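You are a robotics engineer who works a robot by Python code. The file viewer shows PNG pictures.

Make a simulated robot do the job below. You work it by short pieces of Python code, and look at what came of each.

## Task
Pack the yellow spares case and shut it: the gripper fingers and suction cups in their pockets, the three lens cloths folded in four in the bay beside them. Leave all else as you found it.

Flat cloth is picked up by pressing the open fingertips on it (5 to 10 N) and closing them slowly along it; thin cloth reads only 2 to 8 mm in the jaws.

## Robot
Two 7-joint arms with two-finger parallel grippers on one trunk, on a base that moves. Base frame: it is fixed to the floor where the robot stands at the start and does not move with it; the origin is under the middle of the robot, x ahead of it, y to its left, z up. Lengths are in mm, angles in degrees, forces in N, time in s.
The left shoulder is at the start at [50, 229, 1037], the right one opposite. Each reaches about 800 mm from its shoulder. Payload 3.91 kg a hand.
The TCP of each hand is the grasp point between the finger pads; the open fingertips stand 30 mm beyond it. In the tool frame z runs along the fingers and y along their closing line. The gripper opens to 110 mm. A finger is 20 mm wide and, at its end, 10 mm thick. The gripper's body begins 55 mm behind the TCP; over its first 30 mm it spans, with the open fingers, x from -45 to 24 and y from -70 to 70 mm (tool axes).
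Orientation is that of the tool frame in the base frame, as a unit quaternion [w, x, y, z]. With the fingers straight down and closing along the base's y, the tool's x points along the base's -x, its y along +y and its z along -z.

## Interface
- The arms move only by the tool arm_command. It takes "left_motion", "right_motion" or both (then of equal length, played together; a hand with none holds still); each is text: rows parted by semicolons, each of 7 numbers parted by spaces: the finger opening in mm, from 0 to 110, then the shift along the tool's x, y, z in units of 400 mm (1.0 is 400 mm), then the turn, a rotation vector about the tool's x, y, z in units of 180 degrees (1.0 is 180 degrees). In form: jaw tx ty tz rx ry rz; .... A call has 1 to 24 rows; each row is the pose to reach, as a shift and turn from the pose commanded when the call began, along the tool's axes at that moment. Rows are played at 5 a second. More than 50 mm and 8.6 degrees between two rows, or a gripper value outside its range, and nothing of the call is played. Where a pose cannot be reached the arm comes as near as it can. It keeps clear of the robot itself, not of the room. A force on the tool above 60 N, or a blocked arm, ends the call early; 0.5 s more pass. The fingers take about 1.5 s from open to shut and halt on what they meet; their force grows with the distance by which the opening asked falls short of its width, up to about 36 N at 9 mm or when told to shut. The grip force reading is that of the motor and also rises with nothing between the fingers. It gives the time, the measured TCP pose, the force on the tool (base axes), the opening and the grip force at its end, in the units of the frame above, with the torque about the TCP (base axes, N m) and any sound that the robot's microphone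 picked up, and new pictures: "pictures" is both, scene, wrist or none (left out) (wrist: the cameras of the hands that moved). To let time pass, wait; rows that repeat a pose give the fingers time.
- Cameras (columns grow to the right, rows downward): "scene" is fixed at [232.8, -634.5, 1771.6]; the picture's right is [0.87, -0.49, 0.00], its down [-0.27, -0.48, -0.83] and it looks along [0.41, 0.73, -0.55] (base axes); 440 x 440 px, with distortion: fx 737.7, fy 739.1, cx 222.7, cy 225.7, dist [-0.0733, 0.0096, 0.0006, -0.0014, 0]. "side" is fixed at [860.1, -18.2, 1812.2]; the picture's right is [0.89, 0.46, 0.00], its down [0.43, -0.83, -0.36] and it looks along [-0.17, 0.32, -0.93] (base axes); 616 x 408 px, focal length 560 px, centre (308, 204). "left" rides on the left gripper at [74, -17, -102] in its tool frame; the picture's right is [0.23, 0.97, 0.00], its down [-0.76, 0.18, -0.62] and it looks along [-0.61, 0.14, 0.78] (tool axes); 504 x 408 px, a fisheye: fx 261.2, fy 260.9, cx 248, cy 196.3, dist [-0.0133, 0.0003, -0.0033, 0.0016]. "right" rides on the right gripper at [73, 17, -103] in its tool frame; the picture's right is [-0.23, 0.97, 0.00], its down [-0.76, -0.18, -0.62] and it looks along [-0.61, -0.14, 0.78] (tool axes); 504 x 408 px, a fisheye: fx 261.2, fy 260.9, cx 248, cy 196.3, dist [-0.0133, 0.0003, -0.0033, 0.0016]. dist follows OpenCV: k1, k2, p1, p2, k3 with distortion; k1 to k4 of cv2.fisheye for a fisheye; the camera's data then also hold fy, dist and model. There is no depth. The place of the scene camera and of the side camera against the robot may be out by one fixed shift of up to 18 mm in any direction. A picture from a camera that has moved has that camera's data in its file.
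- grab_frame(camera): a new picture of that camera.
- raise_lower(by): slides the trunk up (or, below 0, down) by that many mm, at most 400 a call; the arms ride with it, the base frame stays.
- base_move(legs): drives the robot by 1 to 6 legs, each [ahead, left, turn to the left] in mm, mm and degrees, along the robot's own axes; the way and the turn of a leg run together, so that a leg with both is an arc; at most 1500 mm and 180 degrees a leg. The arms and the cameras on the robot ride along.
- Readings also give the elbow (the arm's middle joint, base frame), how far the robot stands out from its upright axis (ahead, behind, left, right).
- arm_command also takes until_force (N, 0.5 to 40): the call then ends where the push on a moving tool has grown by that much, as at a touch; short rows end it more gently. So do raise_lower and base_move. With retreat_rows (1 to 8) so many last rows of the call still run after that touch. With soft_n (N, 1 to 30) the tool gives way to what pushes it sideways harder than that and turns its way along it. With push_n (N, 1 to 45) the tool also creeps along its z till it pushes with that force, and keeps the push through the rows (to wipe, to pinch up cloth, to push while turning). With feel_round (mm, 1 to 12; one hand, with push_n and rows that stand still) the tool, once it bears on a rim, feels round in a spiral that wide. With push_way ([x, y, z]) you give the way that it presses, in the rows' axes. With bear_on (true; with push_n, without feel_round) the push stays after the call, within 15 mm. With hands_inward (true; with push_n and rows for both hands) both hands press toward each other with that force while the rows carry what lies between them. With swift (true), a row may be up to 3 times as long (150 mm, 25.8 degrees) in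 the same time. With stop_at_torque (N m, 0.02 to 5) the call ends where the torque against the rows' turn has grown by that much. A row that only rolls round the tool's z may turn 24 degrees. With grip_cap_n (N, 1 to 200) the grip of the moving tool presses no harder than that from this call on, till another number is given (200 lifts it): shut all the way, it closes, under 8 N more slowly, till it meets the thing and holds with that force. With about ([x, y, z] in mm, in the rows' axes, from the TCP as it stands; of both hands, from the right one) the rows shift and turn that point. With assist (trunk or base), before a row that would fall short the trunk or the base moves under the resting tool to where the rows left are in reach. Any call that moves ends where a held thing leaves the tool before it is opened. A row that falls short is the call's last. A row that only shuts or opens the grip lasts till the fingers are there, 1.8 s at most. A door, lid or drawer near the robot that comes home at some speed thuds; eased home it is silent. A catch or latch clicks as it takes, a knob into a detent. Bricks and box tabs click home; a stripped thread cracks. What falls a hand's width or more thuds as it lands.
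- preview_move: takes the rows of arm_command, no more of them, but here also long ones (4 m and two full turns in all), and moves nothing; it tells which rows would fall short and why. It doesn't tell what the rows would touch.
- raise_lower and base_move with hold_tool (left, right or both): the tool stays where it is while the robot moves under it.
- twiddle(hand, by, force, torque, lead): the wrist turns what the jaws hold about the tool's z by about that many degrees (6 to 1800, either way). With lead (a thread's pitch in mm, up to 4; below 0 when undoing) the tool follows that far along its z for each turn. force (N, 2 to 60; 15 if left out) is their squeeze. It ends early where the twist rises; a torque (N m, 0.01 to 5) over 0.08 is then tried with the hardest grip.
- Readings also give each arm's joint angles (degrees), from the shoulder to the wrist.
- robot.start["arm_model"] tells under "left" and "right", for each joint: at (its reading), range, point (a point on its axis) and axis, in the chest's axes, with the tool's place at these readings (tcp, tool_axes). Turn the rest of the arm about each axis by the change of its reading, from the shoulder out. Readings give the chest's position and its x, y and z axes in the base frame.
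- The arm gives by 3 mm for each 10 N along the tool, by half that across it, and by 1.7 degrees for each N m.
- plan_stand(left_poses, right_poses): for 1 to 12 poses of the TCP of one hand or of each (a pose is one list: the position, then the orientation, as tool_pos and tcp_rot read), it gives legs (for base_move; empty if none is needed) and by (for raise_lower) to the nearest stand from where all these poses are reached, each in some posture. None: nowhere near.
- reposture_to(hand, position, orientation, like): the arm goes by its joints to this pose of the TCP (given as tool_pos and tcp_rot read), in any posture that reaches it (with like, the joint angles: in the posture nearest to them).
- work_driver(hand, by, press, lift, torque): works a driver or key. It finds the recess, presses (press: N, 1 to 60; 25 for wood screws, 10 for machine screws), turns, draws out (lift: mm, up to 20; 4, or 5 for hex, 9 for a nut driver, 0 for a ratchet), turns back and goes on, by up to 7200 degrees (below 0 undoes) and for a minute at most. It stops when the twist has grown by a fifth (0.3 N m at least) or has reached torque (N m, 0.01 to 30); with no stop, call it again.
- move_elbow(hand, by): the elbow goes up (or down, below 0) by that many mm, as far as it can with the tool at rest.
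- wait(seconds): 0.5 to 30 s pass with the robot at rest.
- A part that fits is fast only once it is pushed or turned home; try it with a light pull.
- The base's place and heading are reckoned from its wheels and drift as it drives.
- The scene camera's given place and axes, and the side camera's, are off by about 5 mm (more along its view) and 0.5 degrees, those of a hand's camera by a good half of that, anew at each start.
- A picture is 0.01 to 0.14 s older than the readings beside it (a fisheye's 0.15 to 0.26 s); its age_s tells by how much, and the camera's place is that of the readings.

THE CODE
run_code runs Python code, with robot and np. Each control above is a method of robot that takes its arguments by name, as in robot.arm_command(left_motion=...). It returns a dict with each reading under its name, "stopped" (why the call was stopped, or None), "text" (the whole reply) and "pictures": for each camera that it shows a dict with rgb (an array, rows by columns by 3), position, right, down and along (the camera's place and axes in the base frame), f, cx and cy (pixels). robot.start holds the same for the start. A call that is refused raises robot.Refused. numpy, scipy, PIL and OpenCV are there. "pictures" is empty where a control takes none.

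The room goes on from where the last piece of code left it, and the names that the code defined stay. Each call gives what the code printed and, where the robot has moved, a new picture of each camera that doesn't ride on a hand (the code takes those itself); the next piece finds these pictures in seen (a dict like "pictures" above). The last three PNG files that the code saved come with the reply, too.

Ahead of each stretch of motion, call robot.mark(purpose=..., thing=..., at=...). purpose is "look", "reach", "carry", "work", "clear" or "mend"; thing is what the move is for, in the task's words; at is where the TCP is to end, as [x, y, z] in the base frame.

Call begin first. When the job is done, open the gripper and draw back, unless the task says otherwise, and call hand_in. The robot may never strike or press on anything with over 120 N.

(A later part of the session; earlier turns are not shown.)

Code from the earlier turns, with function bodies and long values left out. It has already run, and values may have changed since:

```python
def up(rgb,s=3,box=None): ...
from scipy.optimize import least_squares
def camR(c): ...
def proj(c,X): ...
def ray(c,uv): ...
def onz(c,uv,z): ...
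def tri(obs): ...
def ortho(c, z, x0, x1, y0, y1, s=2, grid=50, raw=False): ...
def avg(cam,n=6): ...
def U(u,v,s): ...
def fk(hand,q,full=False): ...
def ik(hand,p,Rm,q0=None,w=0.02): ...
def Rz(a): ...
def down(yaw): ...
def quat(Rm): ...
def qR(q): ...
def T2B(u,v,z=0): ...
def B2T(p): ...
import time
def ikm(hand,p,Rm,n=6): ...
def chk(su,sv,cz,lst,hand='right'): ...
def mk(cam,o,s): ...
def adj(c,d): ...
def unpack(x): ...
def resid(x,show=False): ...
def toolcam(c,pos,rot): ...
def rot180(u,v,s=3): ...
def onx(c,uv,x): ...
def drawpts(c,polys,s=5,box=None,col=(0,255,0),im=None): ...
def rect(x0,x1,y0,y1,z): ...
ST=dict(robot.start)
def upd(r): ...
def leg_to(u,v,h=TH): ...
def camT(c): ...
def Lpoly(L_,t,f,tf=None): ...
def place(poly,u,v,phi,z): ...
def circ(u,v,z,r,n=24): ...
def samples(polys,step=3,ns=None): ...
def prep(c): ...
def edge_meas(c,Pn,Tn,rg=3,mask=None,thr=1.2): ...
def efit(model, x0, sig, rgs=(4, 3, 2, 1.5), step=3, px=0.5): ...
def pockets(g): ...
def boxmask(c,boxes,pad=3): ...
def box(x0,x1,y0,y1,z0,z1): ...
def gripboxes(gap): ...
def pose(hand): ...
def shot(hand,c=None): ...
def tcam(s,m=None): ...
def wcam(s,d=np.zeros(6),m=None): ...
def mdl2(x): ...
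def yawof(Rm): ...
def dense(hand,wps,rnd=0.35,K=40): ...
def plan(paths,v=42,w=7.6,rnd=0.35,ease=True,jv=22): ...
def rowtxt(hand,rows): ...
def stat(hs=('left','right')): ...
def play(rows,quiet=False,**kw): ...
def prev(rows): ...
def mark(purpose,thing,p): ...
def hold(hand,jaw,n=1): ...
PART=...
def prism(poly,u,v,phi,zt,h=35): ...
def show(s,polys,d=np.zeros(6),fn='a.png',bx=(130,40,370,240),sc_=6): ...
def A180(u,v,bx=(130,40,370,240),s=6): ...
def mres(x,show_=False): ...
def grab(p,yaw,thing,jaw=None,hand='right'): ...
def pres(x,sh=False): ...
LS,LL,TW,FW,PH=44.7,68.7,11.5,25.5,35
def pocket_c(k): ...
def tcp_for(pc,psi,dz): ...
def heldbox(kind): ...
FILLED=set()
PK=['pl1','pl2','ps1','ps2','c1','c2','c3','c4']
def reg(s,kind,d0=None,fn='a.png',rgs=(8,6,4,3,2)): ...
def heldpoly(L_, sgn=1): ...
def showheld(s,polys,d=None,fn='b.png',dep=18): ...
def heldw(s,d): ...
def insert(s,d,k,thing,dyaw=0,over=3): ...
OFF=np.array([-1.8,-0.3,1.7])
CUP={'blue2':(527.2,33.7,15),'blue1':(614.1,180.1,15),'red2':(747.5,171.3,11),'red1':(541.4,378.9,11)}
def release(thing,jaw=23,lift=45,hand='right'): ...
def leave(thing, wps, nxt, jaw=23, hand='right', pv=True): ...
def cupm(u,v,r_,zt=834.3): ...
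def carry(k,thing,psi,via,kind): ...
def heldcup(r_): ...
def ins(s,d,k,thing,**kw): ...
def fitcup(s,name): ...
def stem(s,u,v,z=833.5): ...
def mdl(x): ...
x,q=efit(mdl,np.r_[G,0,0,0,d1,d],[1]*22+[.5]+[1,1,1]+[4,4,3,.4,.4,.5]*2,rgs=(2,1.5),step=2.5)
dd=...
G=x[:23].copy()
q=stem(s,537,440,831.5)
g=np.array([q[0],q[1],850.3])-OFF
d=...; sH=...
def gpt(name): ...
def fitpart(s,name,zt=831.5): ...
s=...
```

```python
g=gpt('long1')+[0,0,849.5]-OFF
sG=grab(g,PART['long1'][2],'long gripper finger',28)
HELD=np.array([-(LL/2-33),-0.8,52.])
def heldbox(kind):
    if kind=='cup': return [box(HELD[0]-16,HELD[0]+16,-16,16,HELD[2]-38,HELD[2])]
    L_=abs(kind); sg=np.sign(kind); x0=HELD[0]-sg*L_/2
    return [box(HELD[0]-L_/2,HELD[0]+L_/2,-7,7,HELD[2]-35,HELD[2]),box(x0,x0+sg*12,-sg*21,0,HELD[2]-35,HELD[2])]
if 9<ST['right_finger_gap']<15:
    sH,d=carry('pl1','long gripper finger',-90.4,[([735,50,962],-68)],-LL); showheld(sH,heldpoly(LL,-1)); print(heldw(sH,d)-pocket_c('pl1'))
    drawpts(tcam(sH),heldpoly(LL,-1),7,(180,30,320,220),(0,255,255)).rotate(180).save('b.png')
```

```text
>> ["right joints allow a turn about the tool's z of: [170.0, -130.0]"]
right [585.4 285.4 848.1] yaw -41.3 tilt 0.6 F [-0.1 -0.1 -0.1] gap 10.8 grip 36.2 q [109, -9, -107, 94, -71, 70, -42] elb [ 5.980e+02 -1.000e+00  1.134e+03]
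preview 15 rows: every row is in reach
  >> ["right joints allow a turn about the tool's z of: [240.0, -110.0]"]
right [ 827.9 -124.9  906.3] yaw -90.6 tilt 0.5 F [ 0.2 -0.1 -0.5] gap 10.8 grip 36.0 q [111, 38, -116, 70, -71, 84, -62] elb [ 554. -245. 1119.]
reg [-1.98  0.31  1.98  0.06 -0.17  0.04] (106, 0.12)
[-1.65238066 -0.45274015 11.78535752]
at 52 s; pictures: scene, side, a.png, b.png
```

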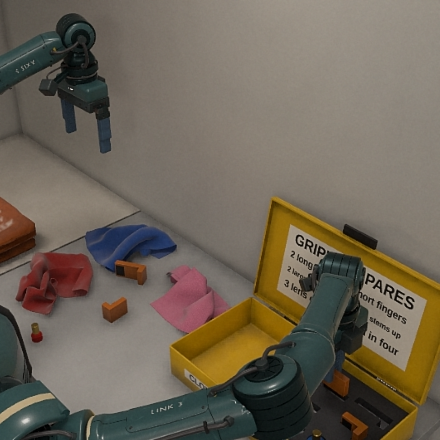

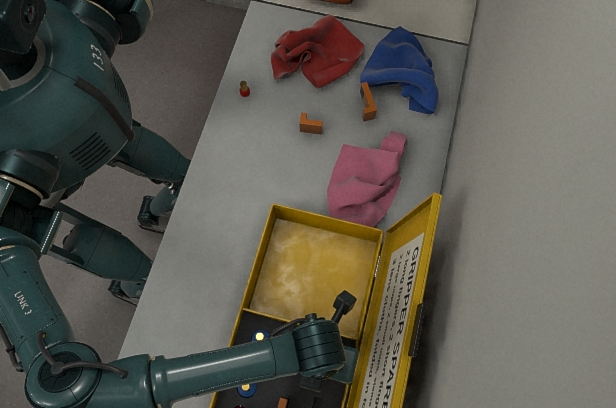

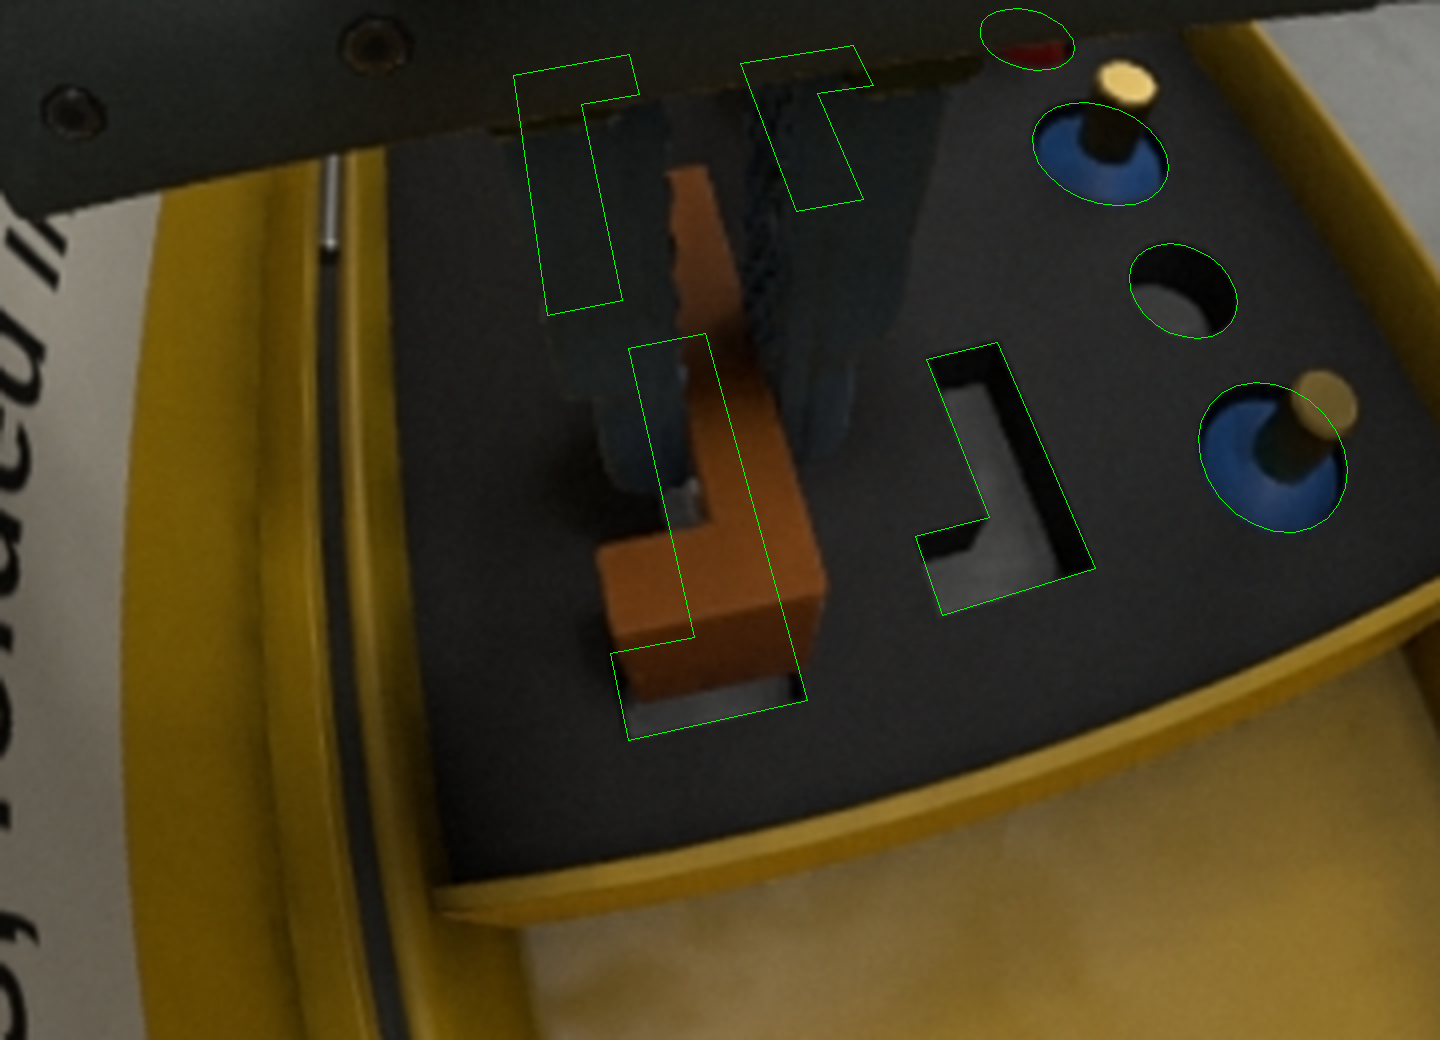

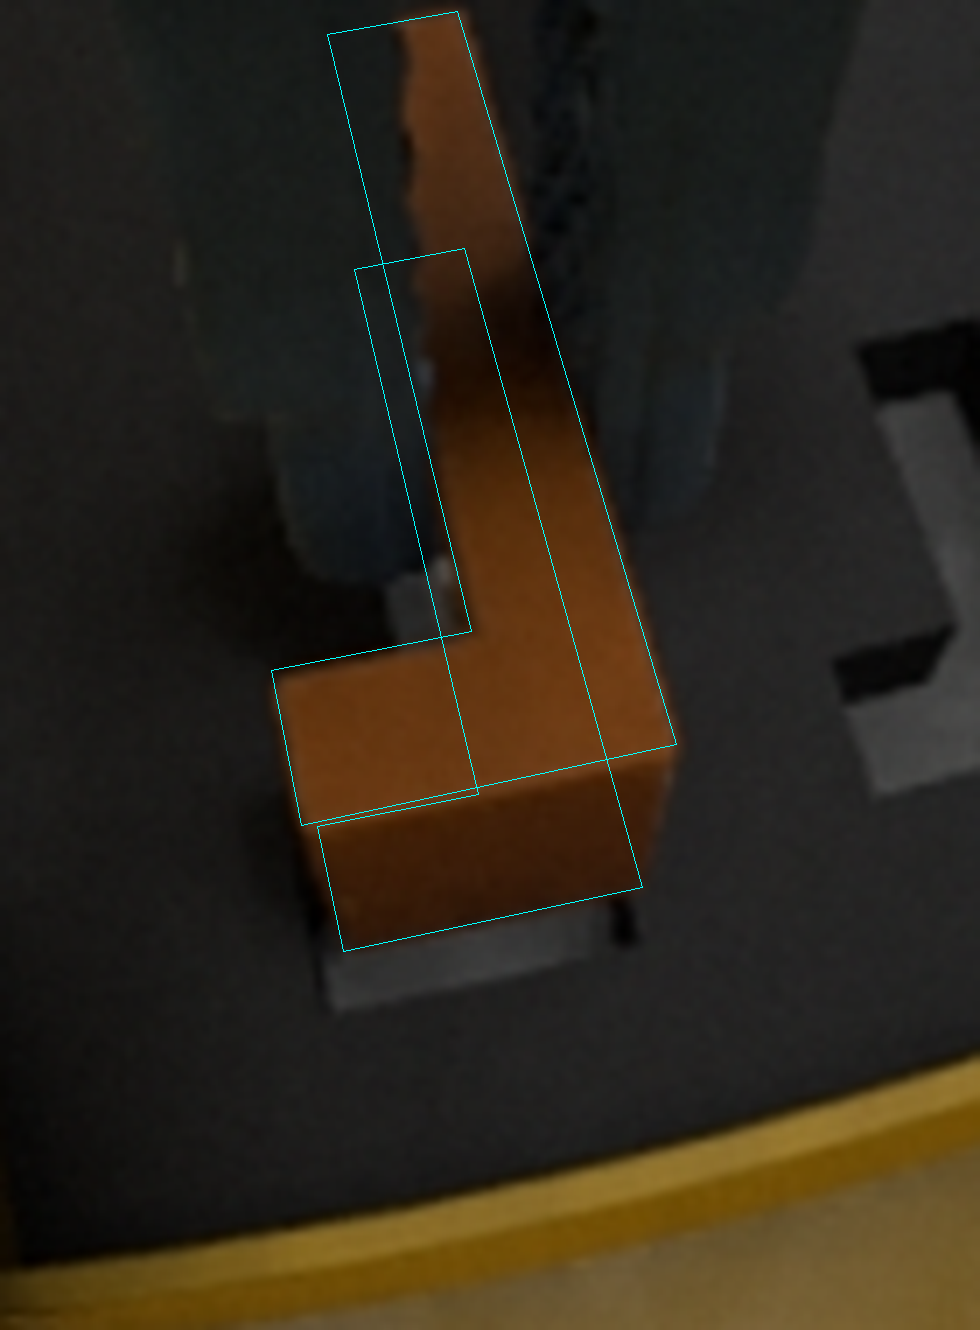

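```python
HELD=np.array([-1.1,-0.9,52.]); d[2]-=0
if ins(sH,d,'pl1','long gripper finger',dyaw=0.6):
    s=leave('long gripper finger',[([760,10,965],-55,30),([668,172,975],6,38)],'short gripper finger',jaw=21)
    if s:
        lg=leg_to(294,308); print(lg); mark('reach','short gripper finger',[702,322,975])
        r=upd(robot.base_move(legs=[lg])); print(r['stopped'],ST['robot x, y, heading'],B2T([*ST['robot x, y, heading'][:2],0])); stat(); time.sleep(.3)
        s=shot('right'); sL2=shot('left'); fitpart(s,'short2'); up(s['tc']['rgb'][::-1,::-1],2).save('b.png')
```

```text
err [-1.8 -0.2 11.8]
  >> ["right joints allow a turn about the tool's z of: [240.0, -110.0]"]
right [ 830.  -124.4  879.5] yaw -90.1 tilt 0.3 F [-0.3 -0.8  3.6] gap 10.8 grip 35.8 q [108, 38, -116, 70, -72, 82, -62] elb [ 557. -244. 1106.]
depth 15.0
  >> ["right joints allow a turn about the tool's z of: [240.0, -110.0]"]
preview 16 rows: every row is in reach
  >> ["right joints allow a turn about the tool's z of: [320.0, -70.0]"]
right [666.8 171.5 972.9] yaw 6.0 tilt 0.2 F [ 0.1 -0.1 -0.1] gap 37.2 grip 0.1 q [114, 14, -96, 93, -67, 89, -107] elb [ 592. -119. 1159.]
[34.2, 148.2, -0.4]
None [214.2, 364.7, 12.9] [290.2131651  307.67523267   0.        ]
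left [ 802.1  617.1 1153.8] yaw -0.3 tilt 0.3 F [-0.2  0.2 -0.2] gap 109.9 grip 0.0 q [138, 32, -123, 55, -55, 109, -163] elb [ 530.  685. 1233.]
right [700.3 315.  972.4] yaw 5.7 tilt 0.2 F [ 0.   0.  -0.2] gap 37.2 grip 0.2 q [114, 14, -96, 93, -67, 89, -107] elb [ 622.   25. 1159.]
short2 [679.7 323.9   6.2] (61, 0.19)
at 61 s; pictures: scene, side, a.png, b.png
```

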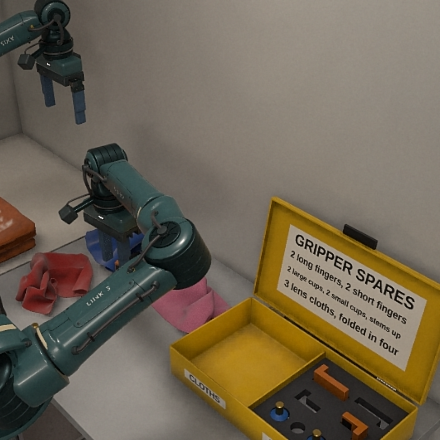

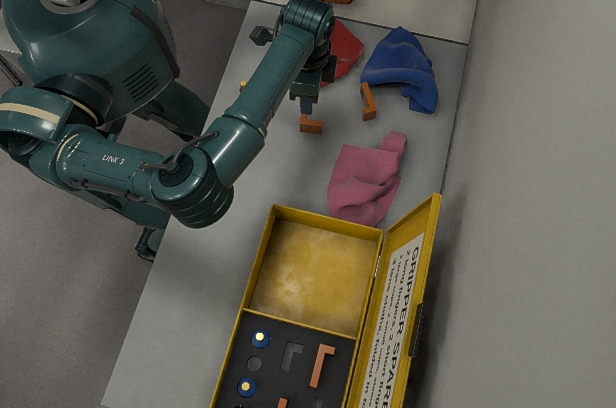

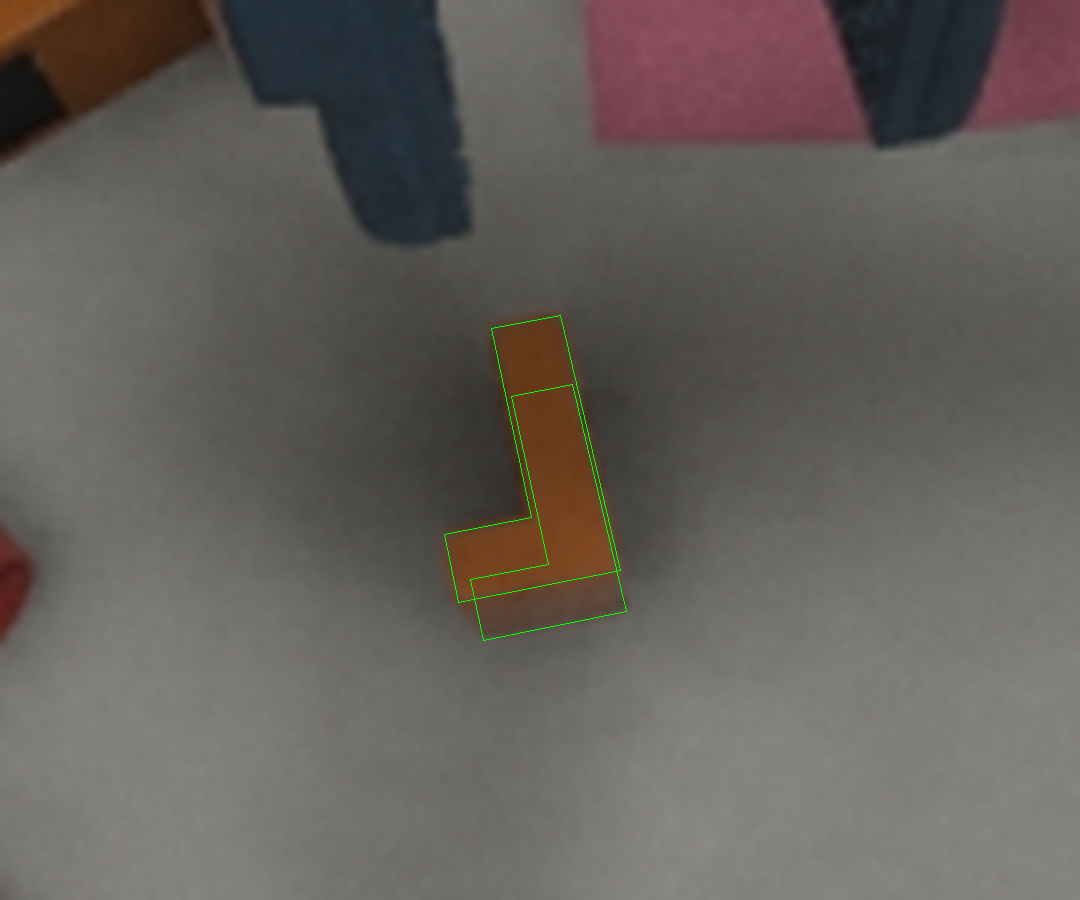

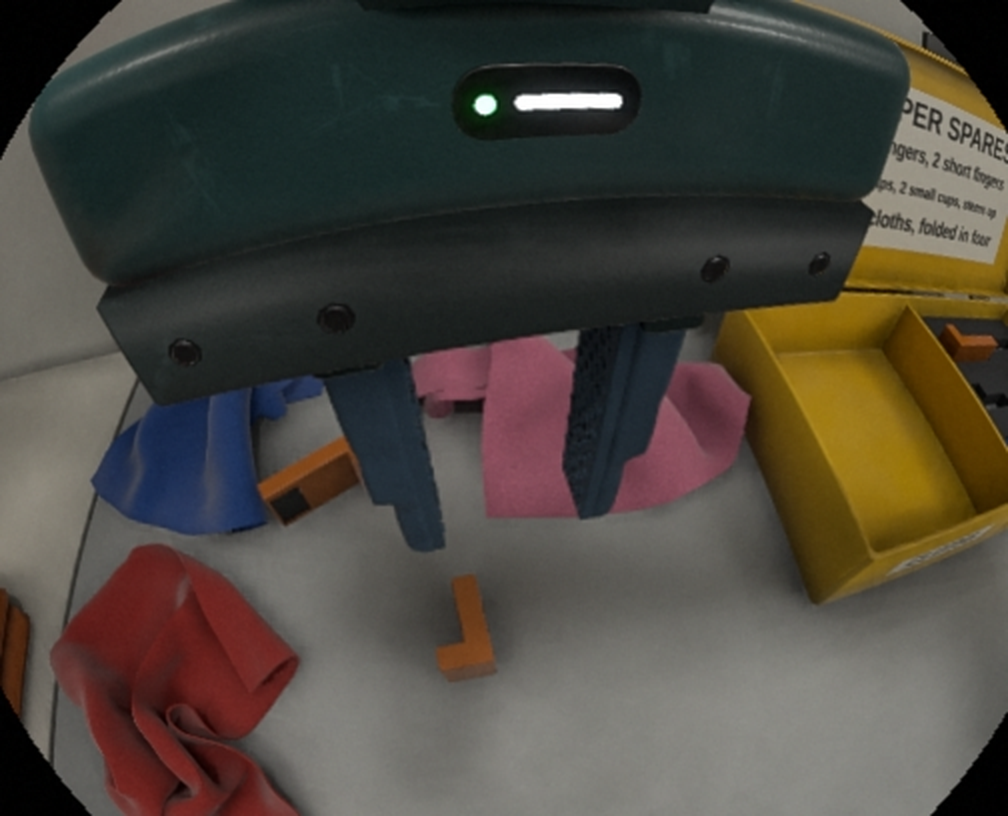

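```python
g=gpt('short2')+[0,0,849.5]-OFF
mark('reach','short gripper finger',g)
rows=plan({'right':[(g+[0,0,50],PART['short2'][2],34),(g,PART['short2'][2],30)]},v=32); rw=rows['right']; rw.append((rw[-1][0],rw[-1][1],0)); play(rows)
OFF=OFF+[-2.5,-3,0]
HELD=np.array([-(LS/2-28.5)*1,-0.9,52.]); HELD[0]=28.5-LS/2
print(HELD)
if 9<ST['right_finger_gap']<15:
    sH,d=carry('ps1','short gripper finger',-90.4,[([745,70,962],-48)],-LS); print(heldw(sH,d)-pocket_c('ps1'))
    drawpts(tcam(sH),heldpoly(LS,-1),7,(180,30,320,220),(0,255,255)).rotate(180).save('b.png')
```

```text
>> ["right joints allow a turn about the tool's z of: [310.0, -60.0]"]
right [709.  332.7 847.4] yaw 6.0 tilt 0.4 F [ 0.1 -0.1 -0.2] gap 10.8 grip 35.7 q [102, 10, -104, 94, -78, 77, -105] elb [ 644.   45. 1100.]
[ 6.15 -0.9  52.  ]
preview 16 rows: every row is in reach
  >> ["right joints allow a turn about the tool's z of: [250.0, -100.0]"]
right [ 779.6 -124.6  907.6] yaw -90.2 tilt 0.5 F [-0.1 -0.1 -0.3] gap 10.8 grip 35.8 q [115, 64, -114, 82, -80, 90, -73] elb [ 486. -191. 1095.]
reg [-3.34  0.38 -8.49 -6.36  0.63  0.07] (64, 0.25)
[ 1.43625459 -2.51249863  2.25071132]
at 67 s; pictures: scene, side, a.png, b.png
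```

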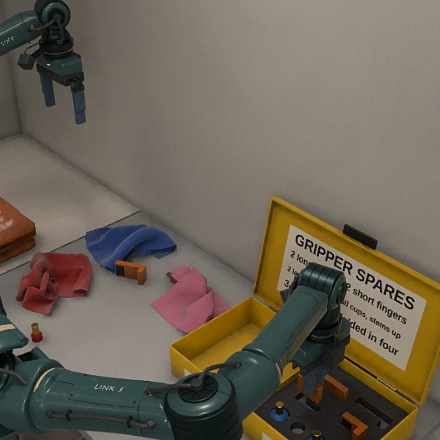

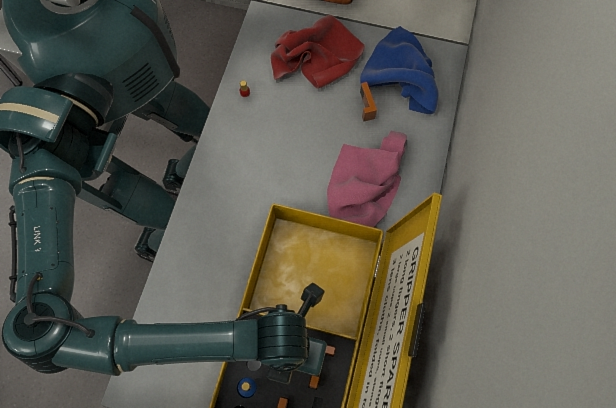

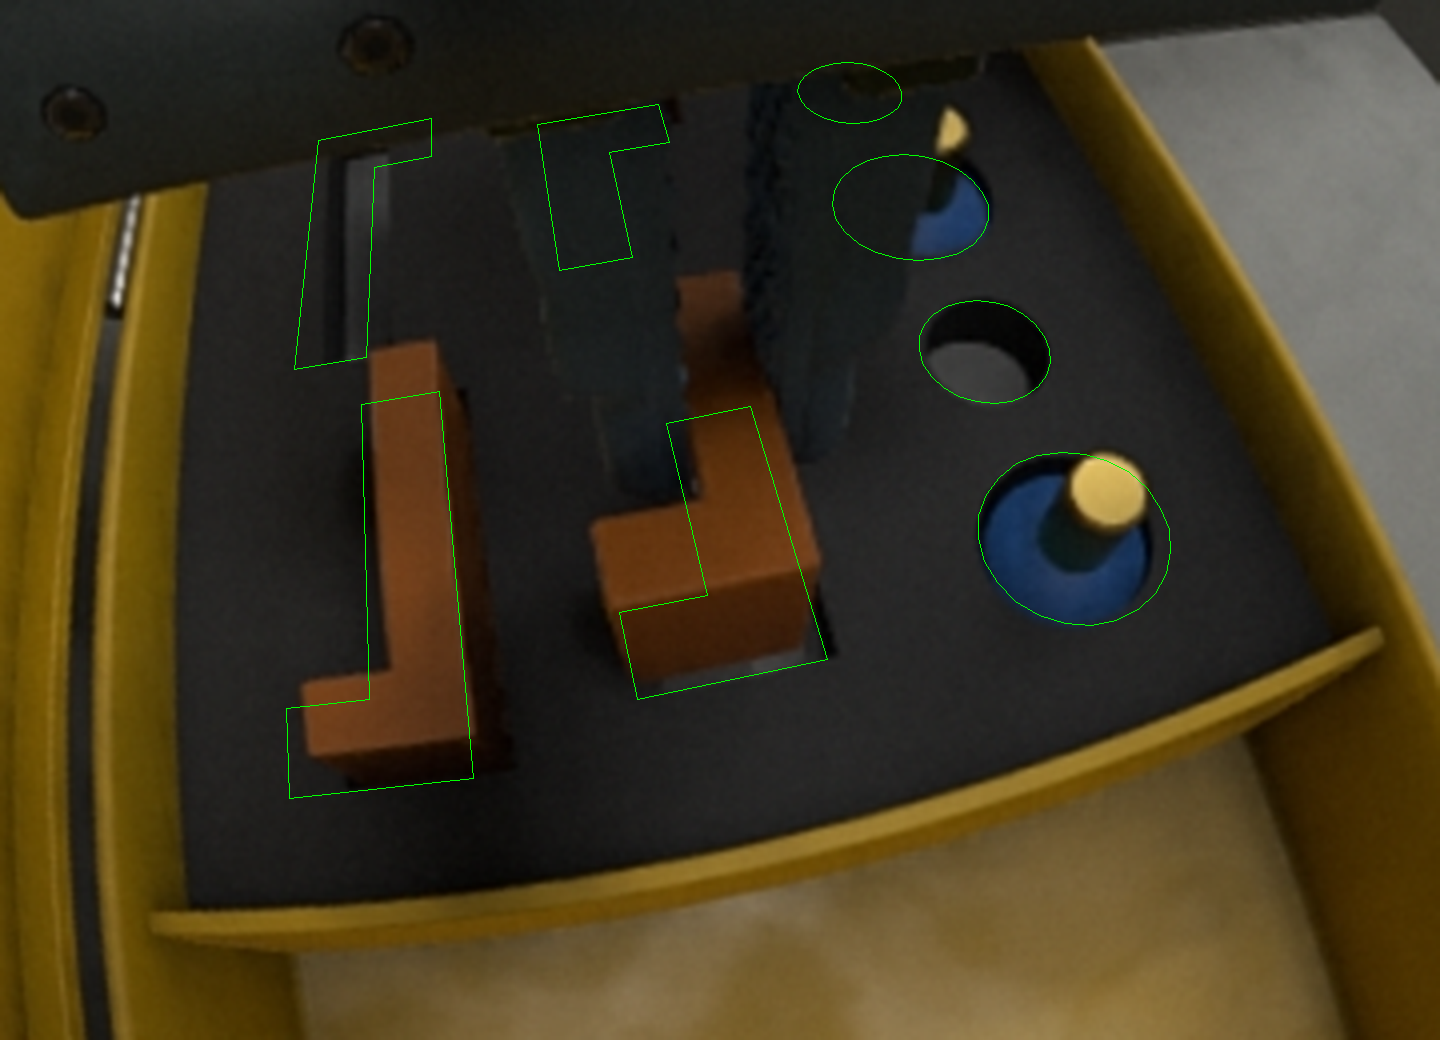

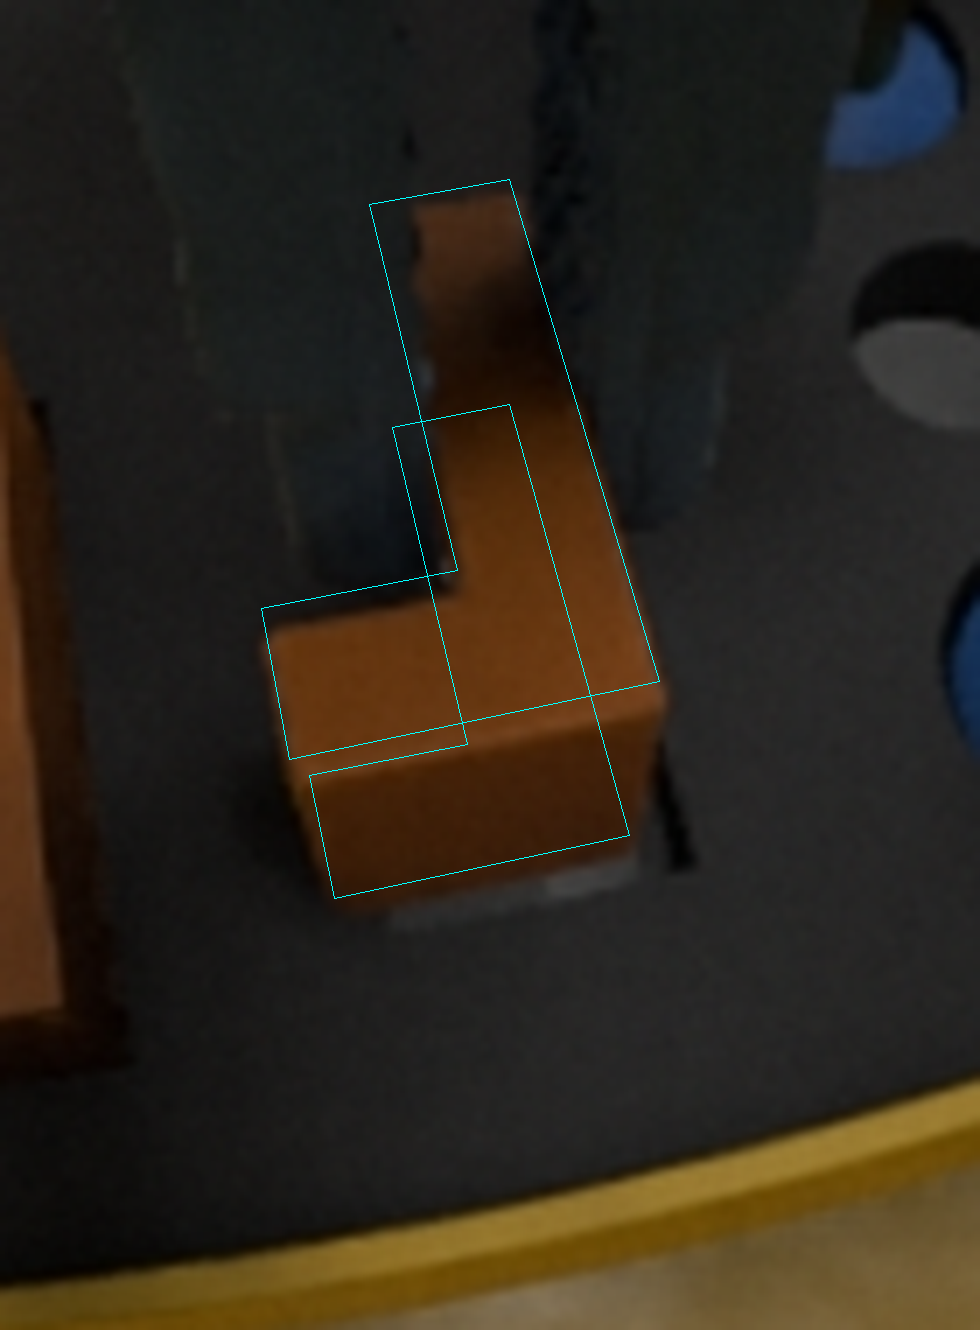

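```python
def efit(model,x0,sig,rgs=(4,3,2,1.5),step=3,px=0.5,xs=None):
    x0=np.array(x0,float); x=x0.copy() if xs is None else np.array(xs,float); sig=np.array(sig,float); K=40
    for rg in rgs:
        M=[]
        for c,polys,mask in model(x):
            Pn,Tn,ns=samples(polys,step); M.append((ns,)+edge_meas(c,Pn,Tn,rg,mask))
        def res(x):
            r=[np.tile((x-x0)/sig/np.sqrt(K),K)]
            for (c,polys,mask),(ns,tg,n,ok) in zip(model(x),M):
                Pn=samples(polys,step,ns)[0]; r.append((((proj(c,Pn)-tg)*n).sum(1))[ok]/px)
            return np.concatenate(r)
        s=least_squares(res,x,loss='cauchy',x_scale=sig,max_nfev=15); x=s.x
    r=s.fun[len(x)*K:]*px; return x,(len(r),round(float(np.median(np.abs(r))),2))
def pnp(s,obs,d0,sig=[6,6,2,.3,.3,.6]):
    f=lambda d:np.r_[np.ravel([proj(wcam(s,d),np.array(p))-uv for p,uv in obs])/0.6,(d-d0)/sig]
    o=least_squares(f,d0); print('pnp',o.x.round(2),np.abs(o.fun[:-6]*.6).max().round(1)); return o.x
B4=lambda u,v:A180(u,v,(70,0,430,260),4)
pk_=pockets(G)
d0=np.r_[OFF[:2],3,.3,.2,0]
dd=pnp(sH,[(pk_[2][0],B4(837,656)),(pocket_c('c2'),B4(985,352)),(pk_[0][0],B4(513,770)),(pk_[0][1],B4(466,390))],d0)
def filledboxes():
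    B_=[]
    for k,p in zip(PK,pockets(G)):
        if k not in FILLED: continue
        if k[0]=='c': c=pocket_c(k); B_.append(box(c[0]-7,c[0]+7,c[1]-7,c[1]+7,842,867))
        else:
            c=p[:-1].mean(0); q=p+(c-p)*0; 
            B_+= [np.vstack([p[[0,1,2,3]],p[[0,1,2,3]]+[0,0,20]]),np.vstack([p[[0,3,4,5]],p[[0,3,4,5]]+[0,0,20]])]
    return B_
def reg(s,kind,d0=None,xs=None,fn='a.png',rgs=(8,6,4,3,2)):
    d0=np.r_[OFF[:2],3,.3,.2,0] if d0 is None else d0
    mk_=boxmask(tcam(s),gripboxes(s['gap'])+(heldbox(kind) if kind else []),2)|boxmask(wcam(s,d0 if xs is None else xs),filledboxes(),2)
    pk_=[p for k,p in zip(PK,pockets(G)) if k not in FILLED or k[0]=='c']
    d,q=efit(lambda x:[(wcam(s,x),pk_,mk_)],d0,[5,5,1,.2,.2,.5],rgs=rgs,step=2,xs=xs); print('reg',d.round(2),q)
    drawpts(wcam(s,d),pockets(G),4,(70,0,430,260)).rotate(180).save(fn); return d
d=reg(sH,-LS,xs=dd,rgs=(3,2,1.5)); HELD=np.array([8.0,-0.9,52.]); print(heldw(sH,d)-pocket_c('ps1'))
drawpts(tcam(sH),heldpoly(LS,-1),7,(180,30,320,220),(0,255,255)).rotate(180).save('b.png')
```

```text
pnp [ 0.   -1.89  2.67  0.23  0.2   0.07] 0.5
reg [ 0.35 -2.08  2.4   0.37  0.23 -0.01] (107, 0.17)
[ 5.50386373  3.01788495 13.49021281]
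at 67 s; pictures: a.png, b.png
```

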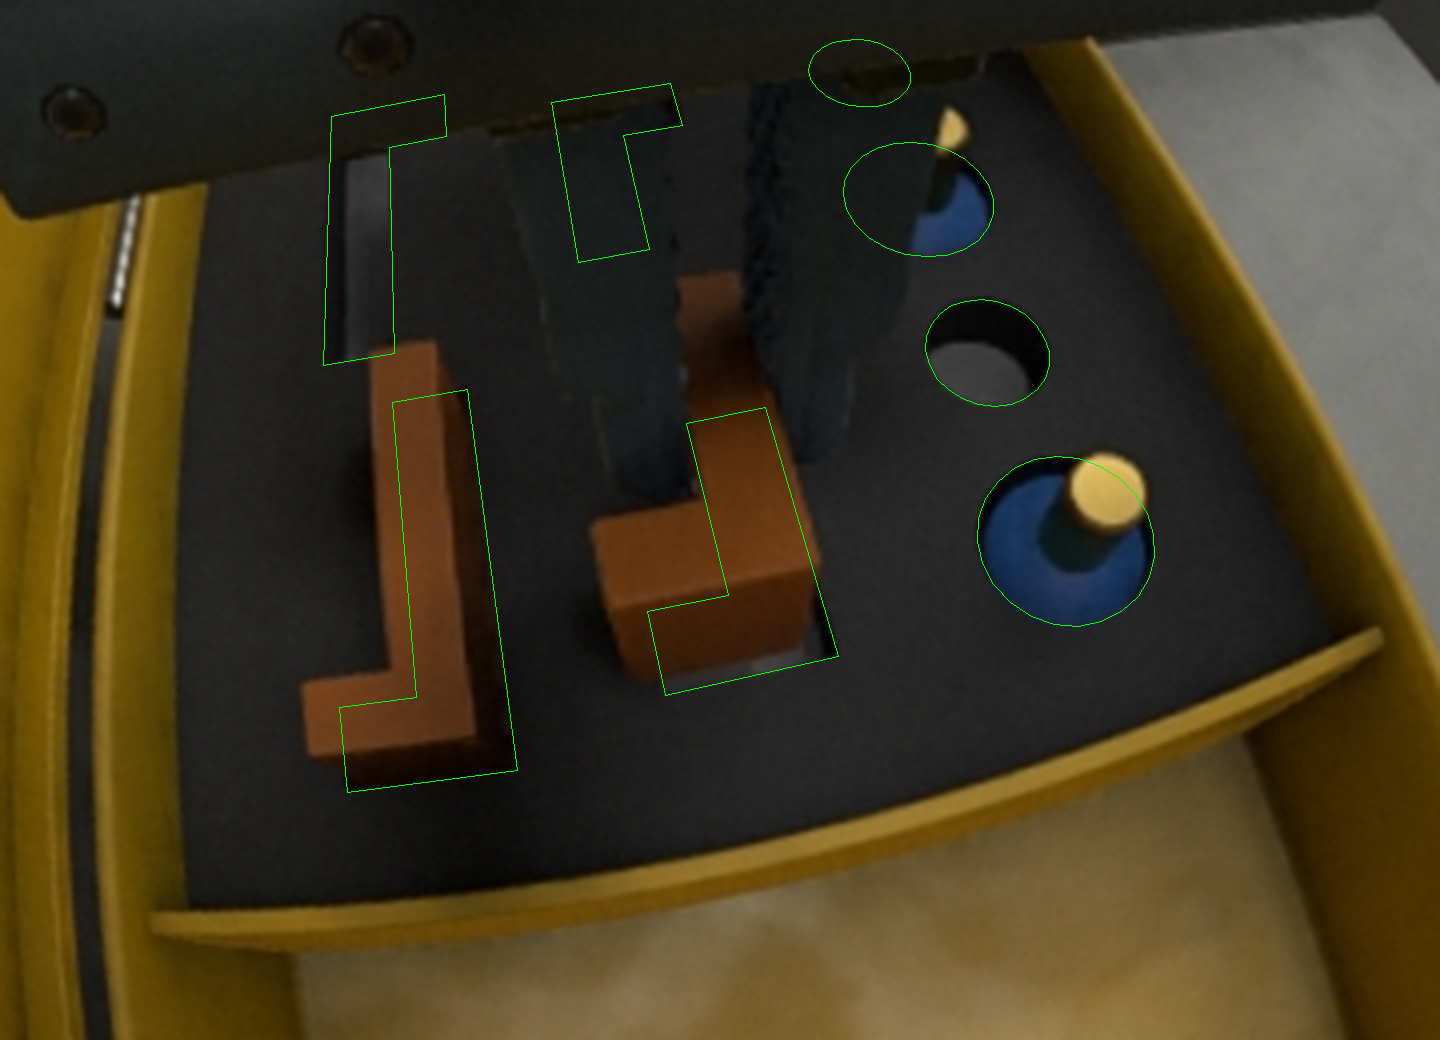

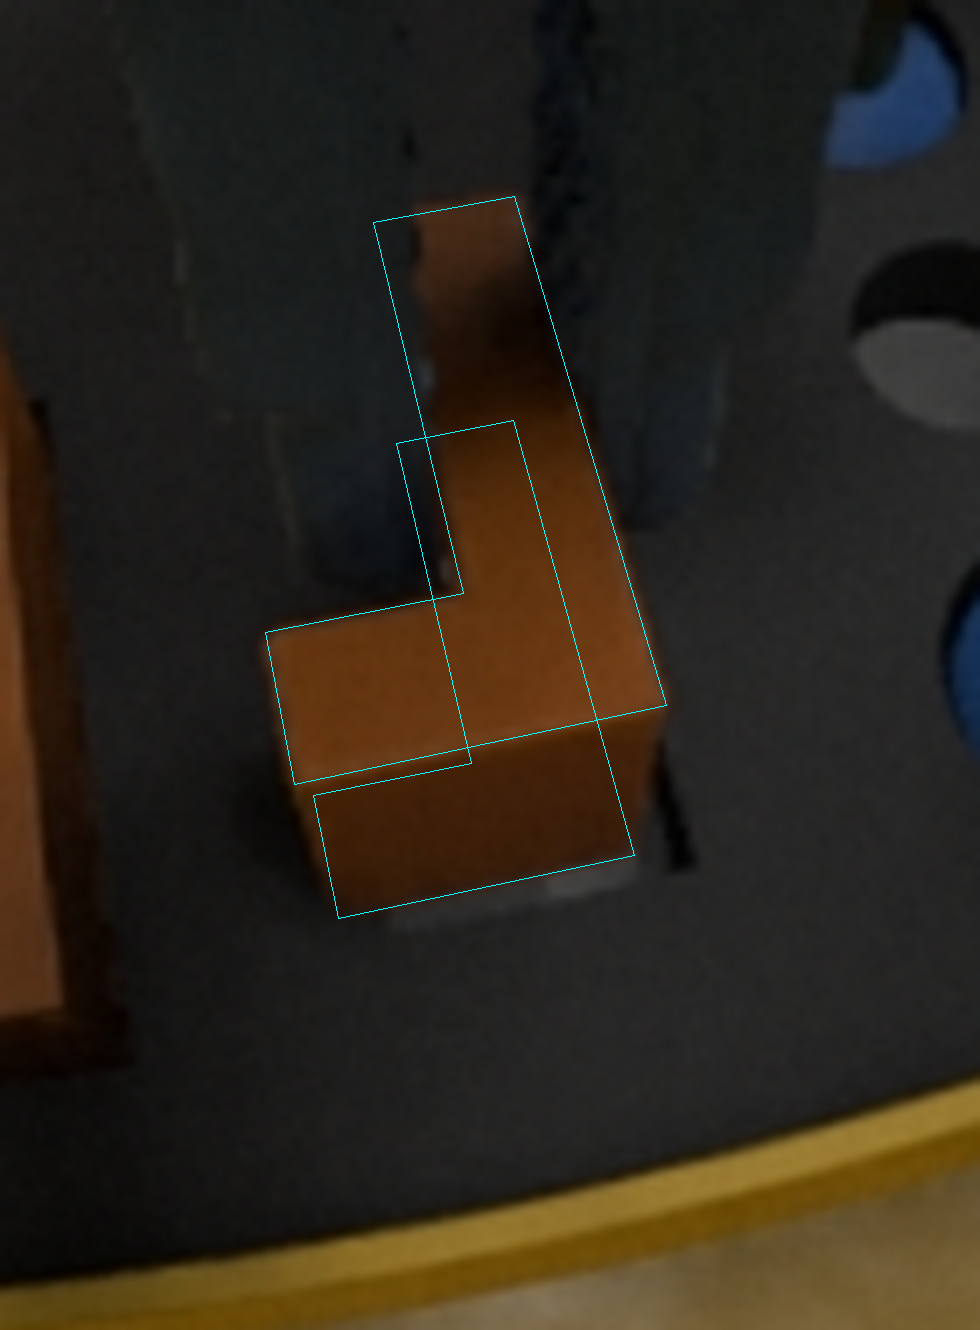

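```python
OFFP=np.array([0.3,-2.1,2.4]); OFFL=np.array([-5.3,-5.8,1.7])
if ins(sH,d,'ps1','short gripper finger',dyaw=0.1,over=4):
    OFF=OFFL
    h=np.array([*CUP['red1'][:2],893])-OFF
    s=leave('short gripper finger',[([660,130,960],-78,30),(h+[8,-22,40],-62,34),(h,-60,34)],'small suction cup',jaw=21)
    if s: fitcup(s,'red1')
```

```text
err [ 5.5  3.  13.5]
  >> ["right joints allow a turn about the tool's z of: [240.0, -100.0]", "stopped in row 7 (right hand): the force on the tool changed by as much as was asked; the commanded pose now lies on the row's line, as far along as the tool got"]
STOPPED stopped in row 7 (right hand): the force on the tool changed by as much as was asked; the commanded pose now lies on the row's line, as far along as the tool got
right [ 774.2 -126.9  878.9] yaw -90.2 tilt 0.5 F [-0.1 -0.2  0.7] gap 10.8 grip 35.5 q [112, 65, -115, 84, -81, 86, -73] elb [ 482. -195. 1084.]
depth 15.2
  >> ["right joints allow a turn about the tool's z of: [240.0, -100.0]"]
preview 16 rows: every row is in reach
  >> ["right joints allow a turn about the tool's z of: [220.0, -160.0]"]
right [545.7 384.5 891.6] yaw -59.8 tilt 0.1 F [ 0.   0.1 -0.1] gap 32.9 grip 0.2 q [116, -2, -99, 113, -69, 72, -11] elb [ 621.  107. 1169.]
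at 73 s; pictures: scene, side, a.png
```

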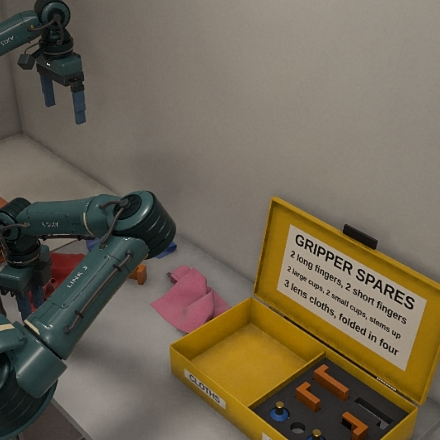

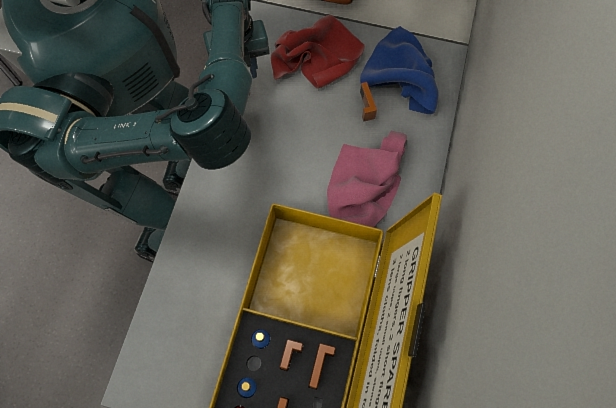

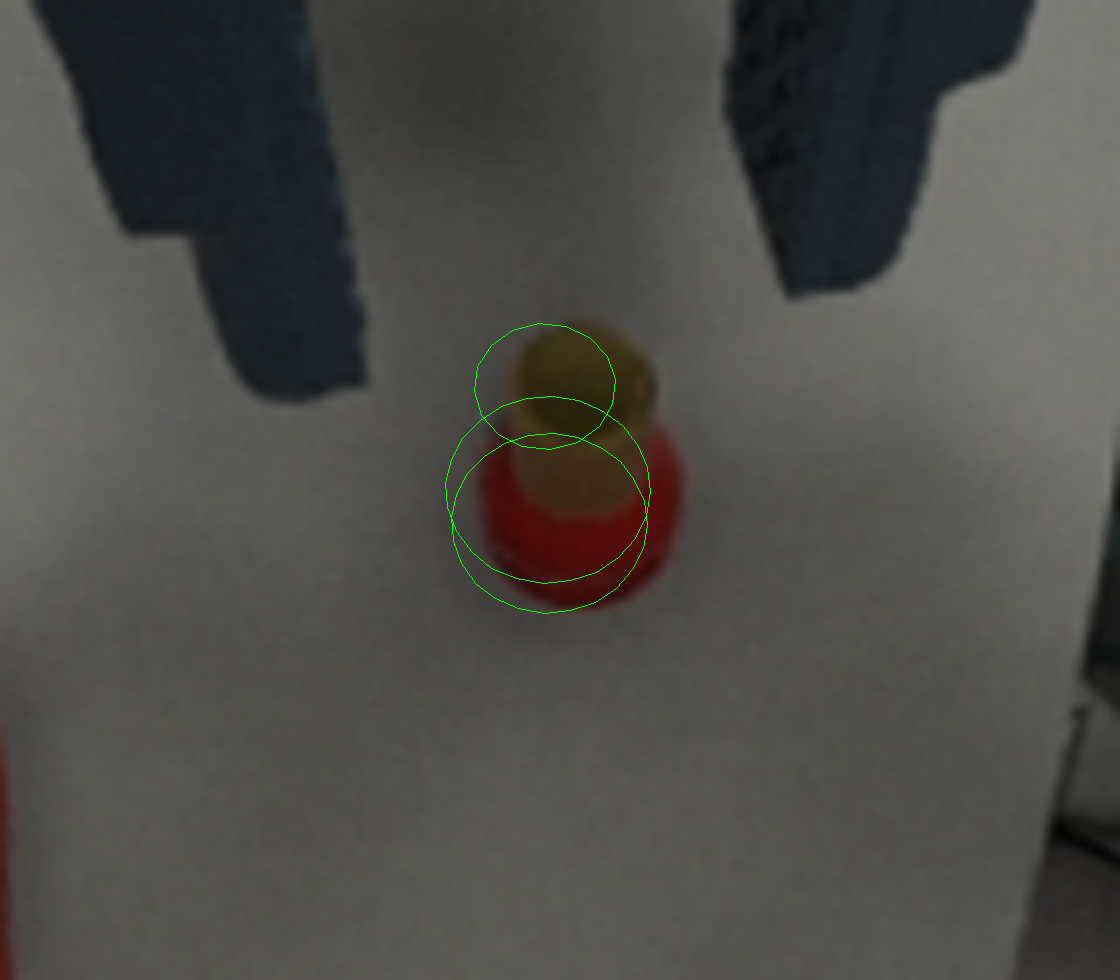

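```python
q=stem(s,584,382,832); print(q)
g=np.array([q[0],q[1],850.3])-OFF
sG=grab(g,-60,'small suction cup',28); HELD=np.array([0,-1.0,52.7]); OFF=OFFP
if 10<ST['right_finger_gap']<16:
    sH,d=carry('c2','small suction cup',-90,[([650,100,962],-76)],'cup'); showheld(sH,heldcup(11)); print(heldw(sH,d)-pocket_c('c2'))
```

```text
[538.14254382 376.47242922 832.        ]
  >> ["right joints allow a turn about the tool's z of: [210.0, -160.0]"]
right [543.4 382.1 849.1] yaw -60.2 tilt 0.1 F [ 0.1 -0.  -0.2] gap 12.5 grip 35.8 q [113, -4, -105, 114, -74, 66, -8] elb [ 627.  117. 1154.]
preview 17 rows: every row is in reach
  >> ["right joints allow a turn about the tool's z of: [240.0, -100.0]"]
right [ 722.5 -145.2  904.2] yaw -90.0 tilt 0.1 F [-0.  -0.2 -0.2] gap 12.5 grip 35.5 q [115, 76, -110, 94, -84, 94, -72] elb [ 431. -218. 1071.]
reg [ 0.51 -2.11  2.46  0.46  0.38  0.07] (89, 0.19)
[0.45267741 0.78746051 9.47157655]
at 79 s; pictures: scene, side, a.png, b.png
```

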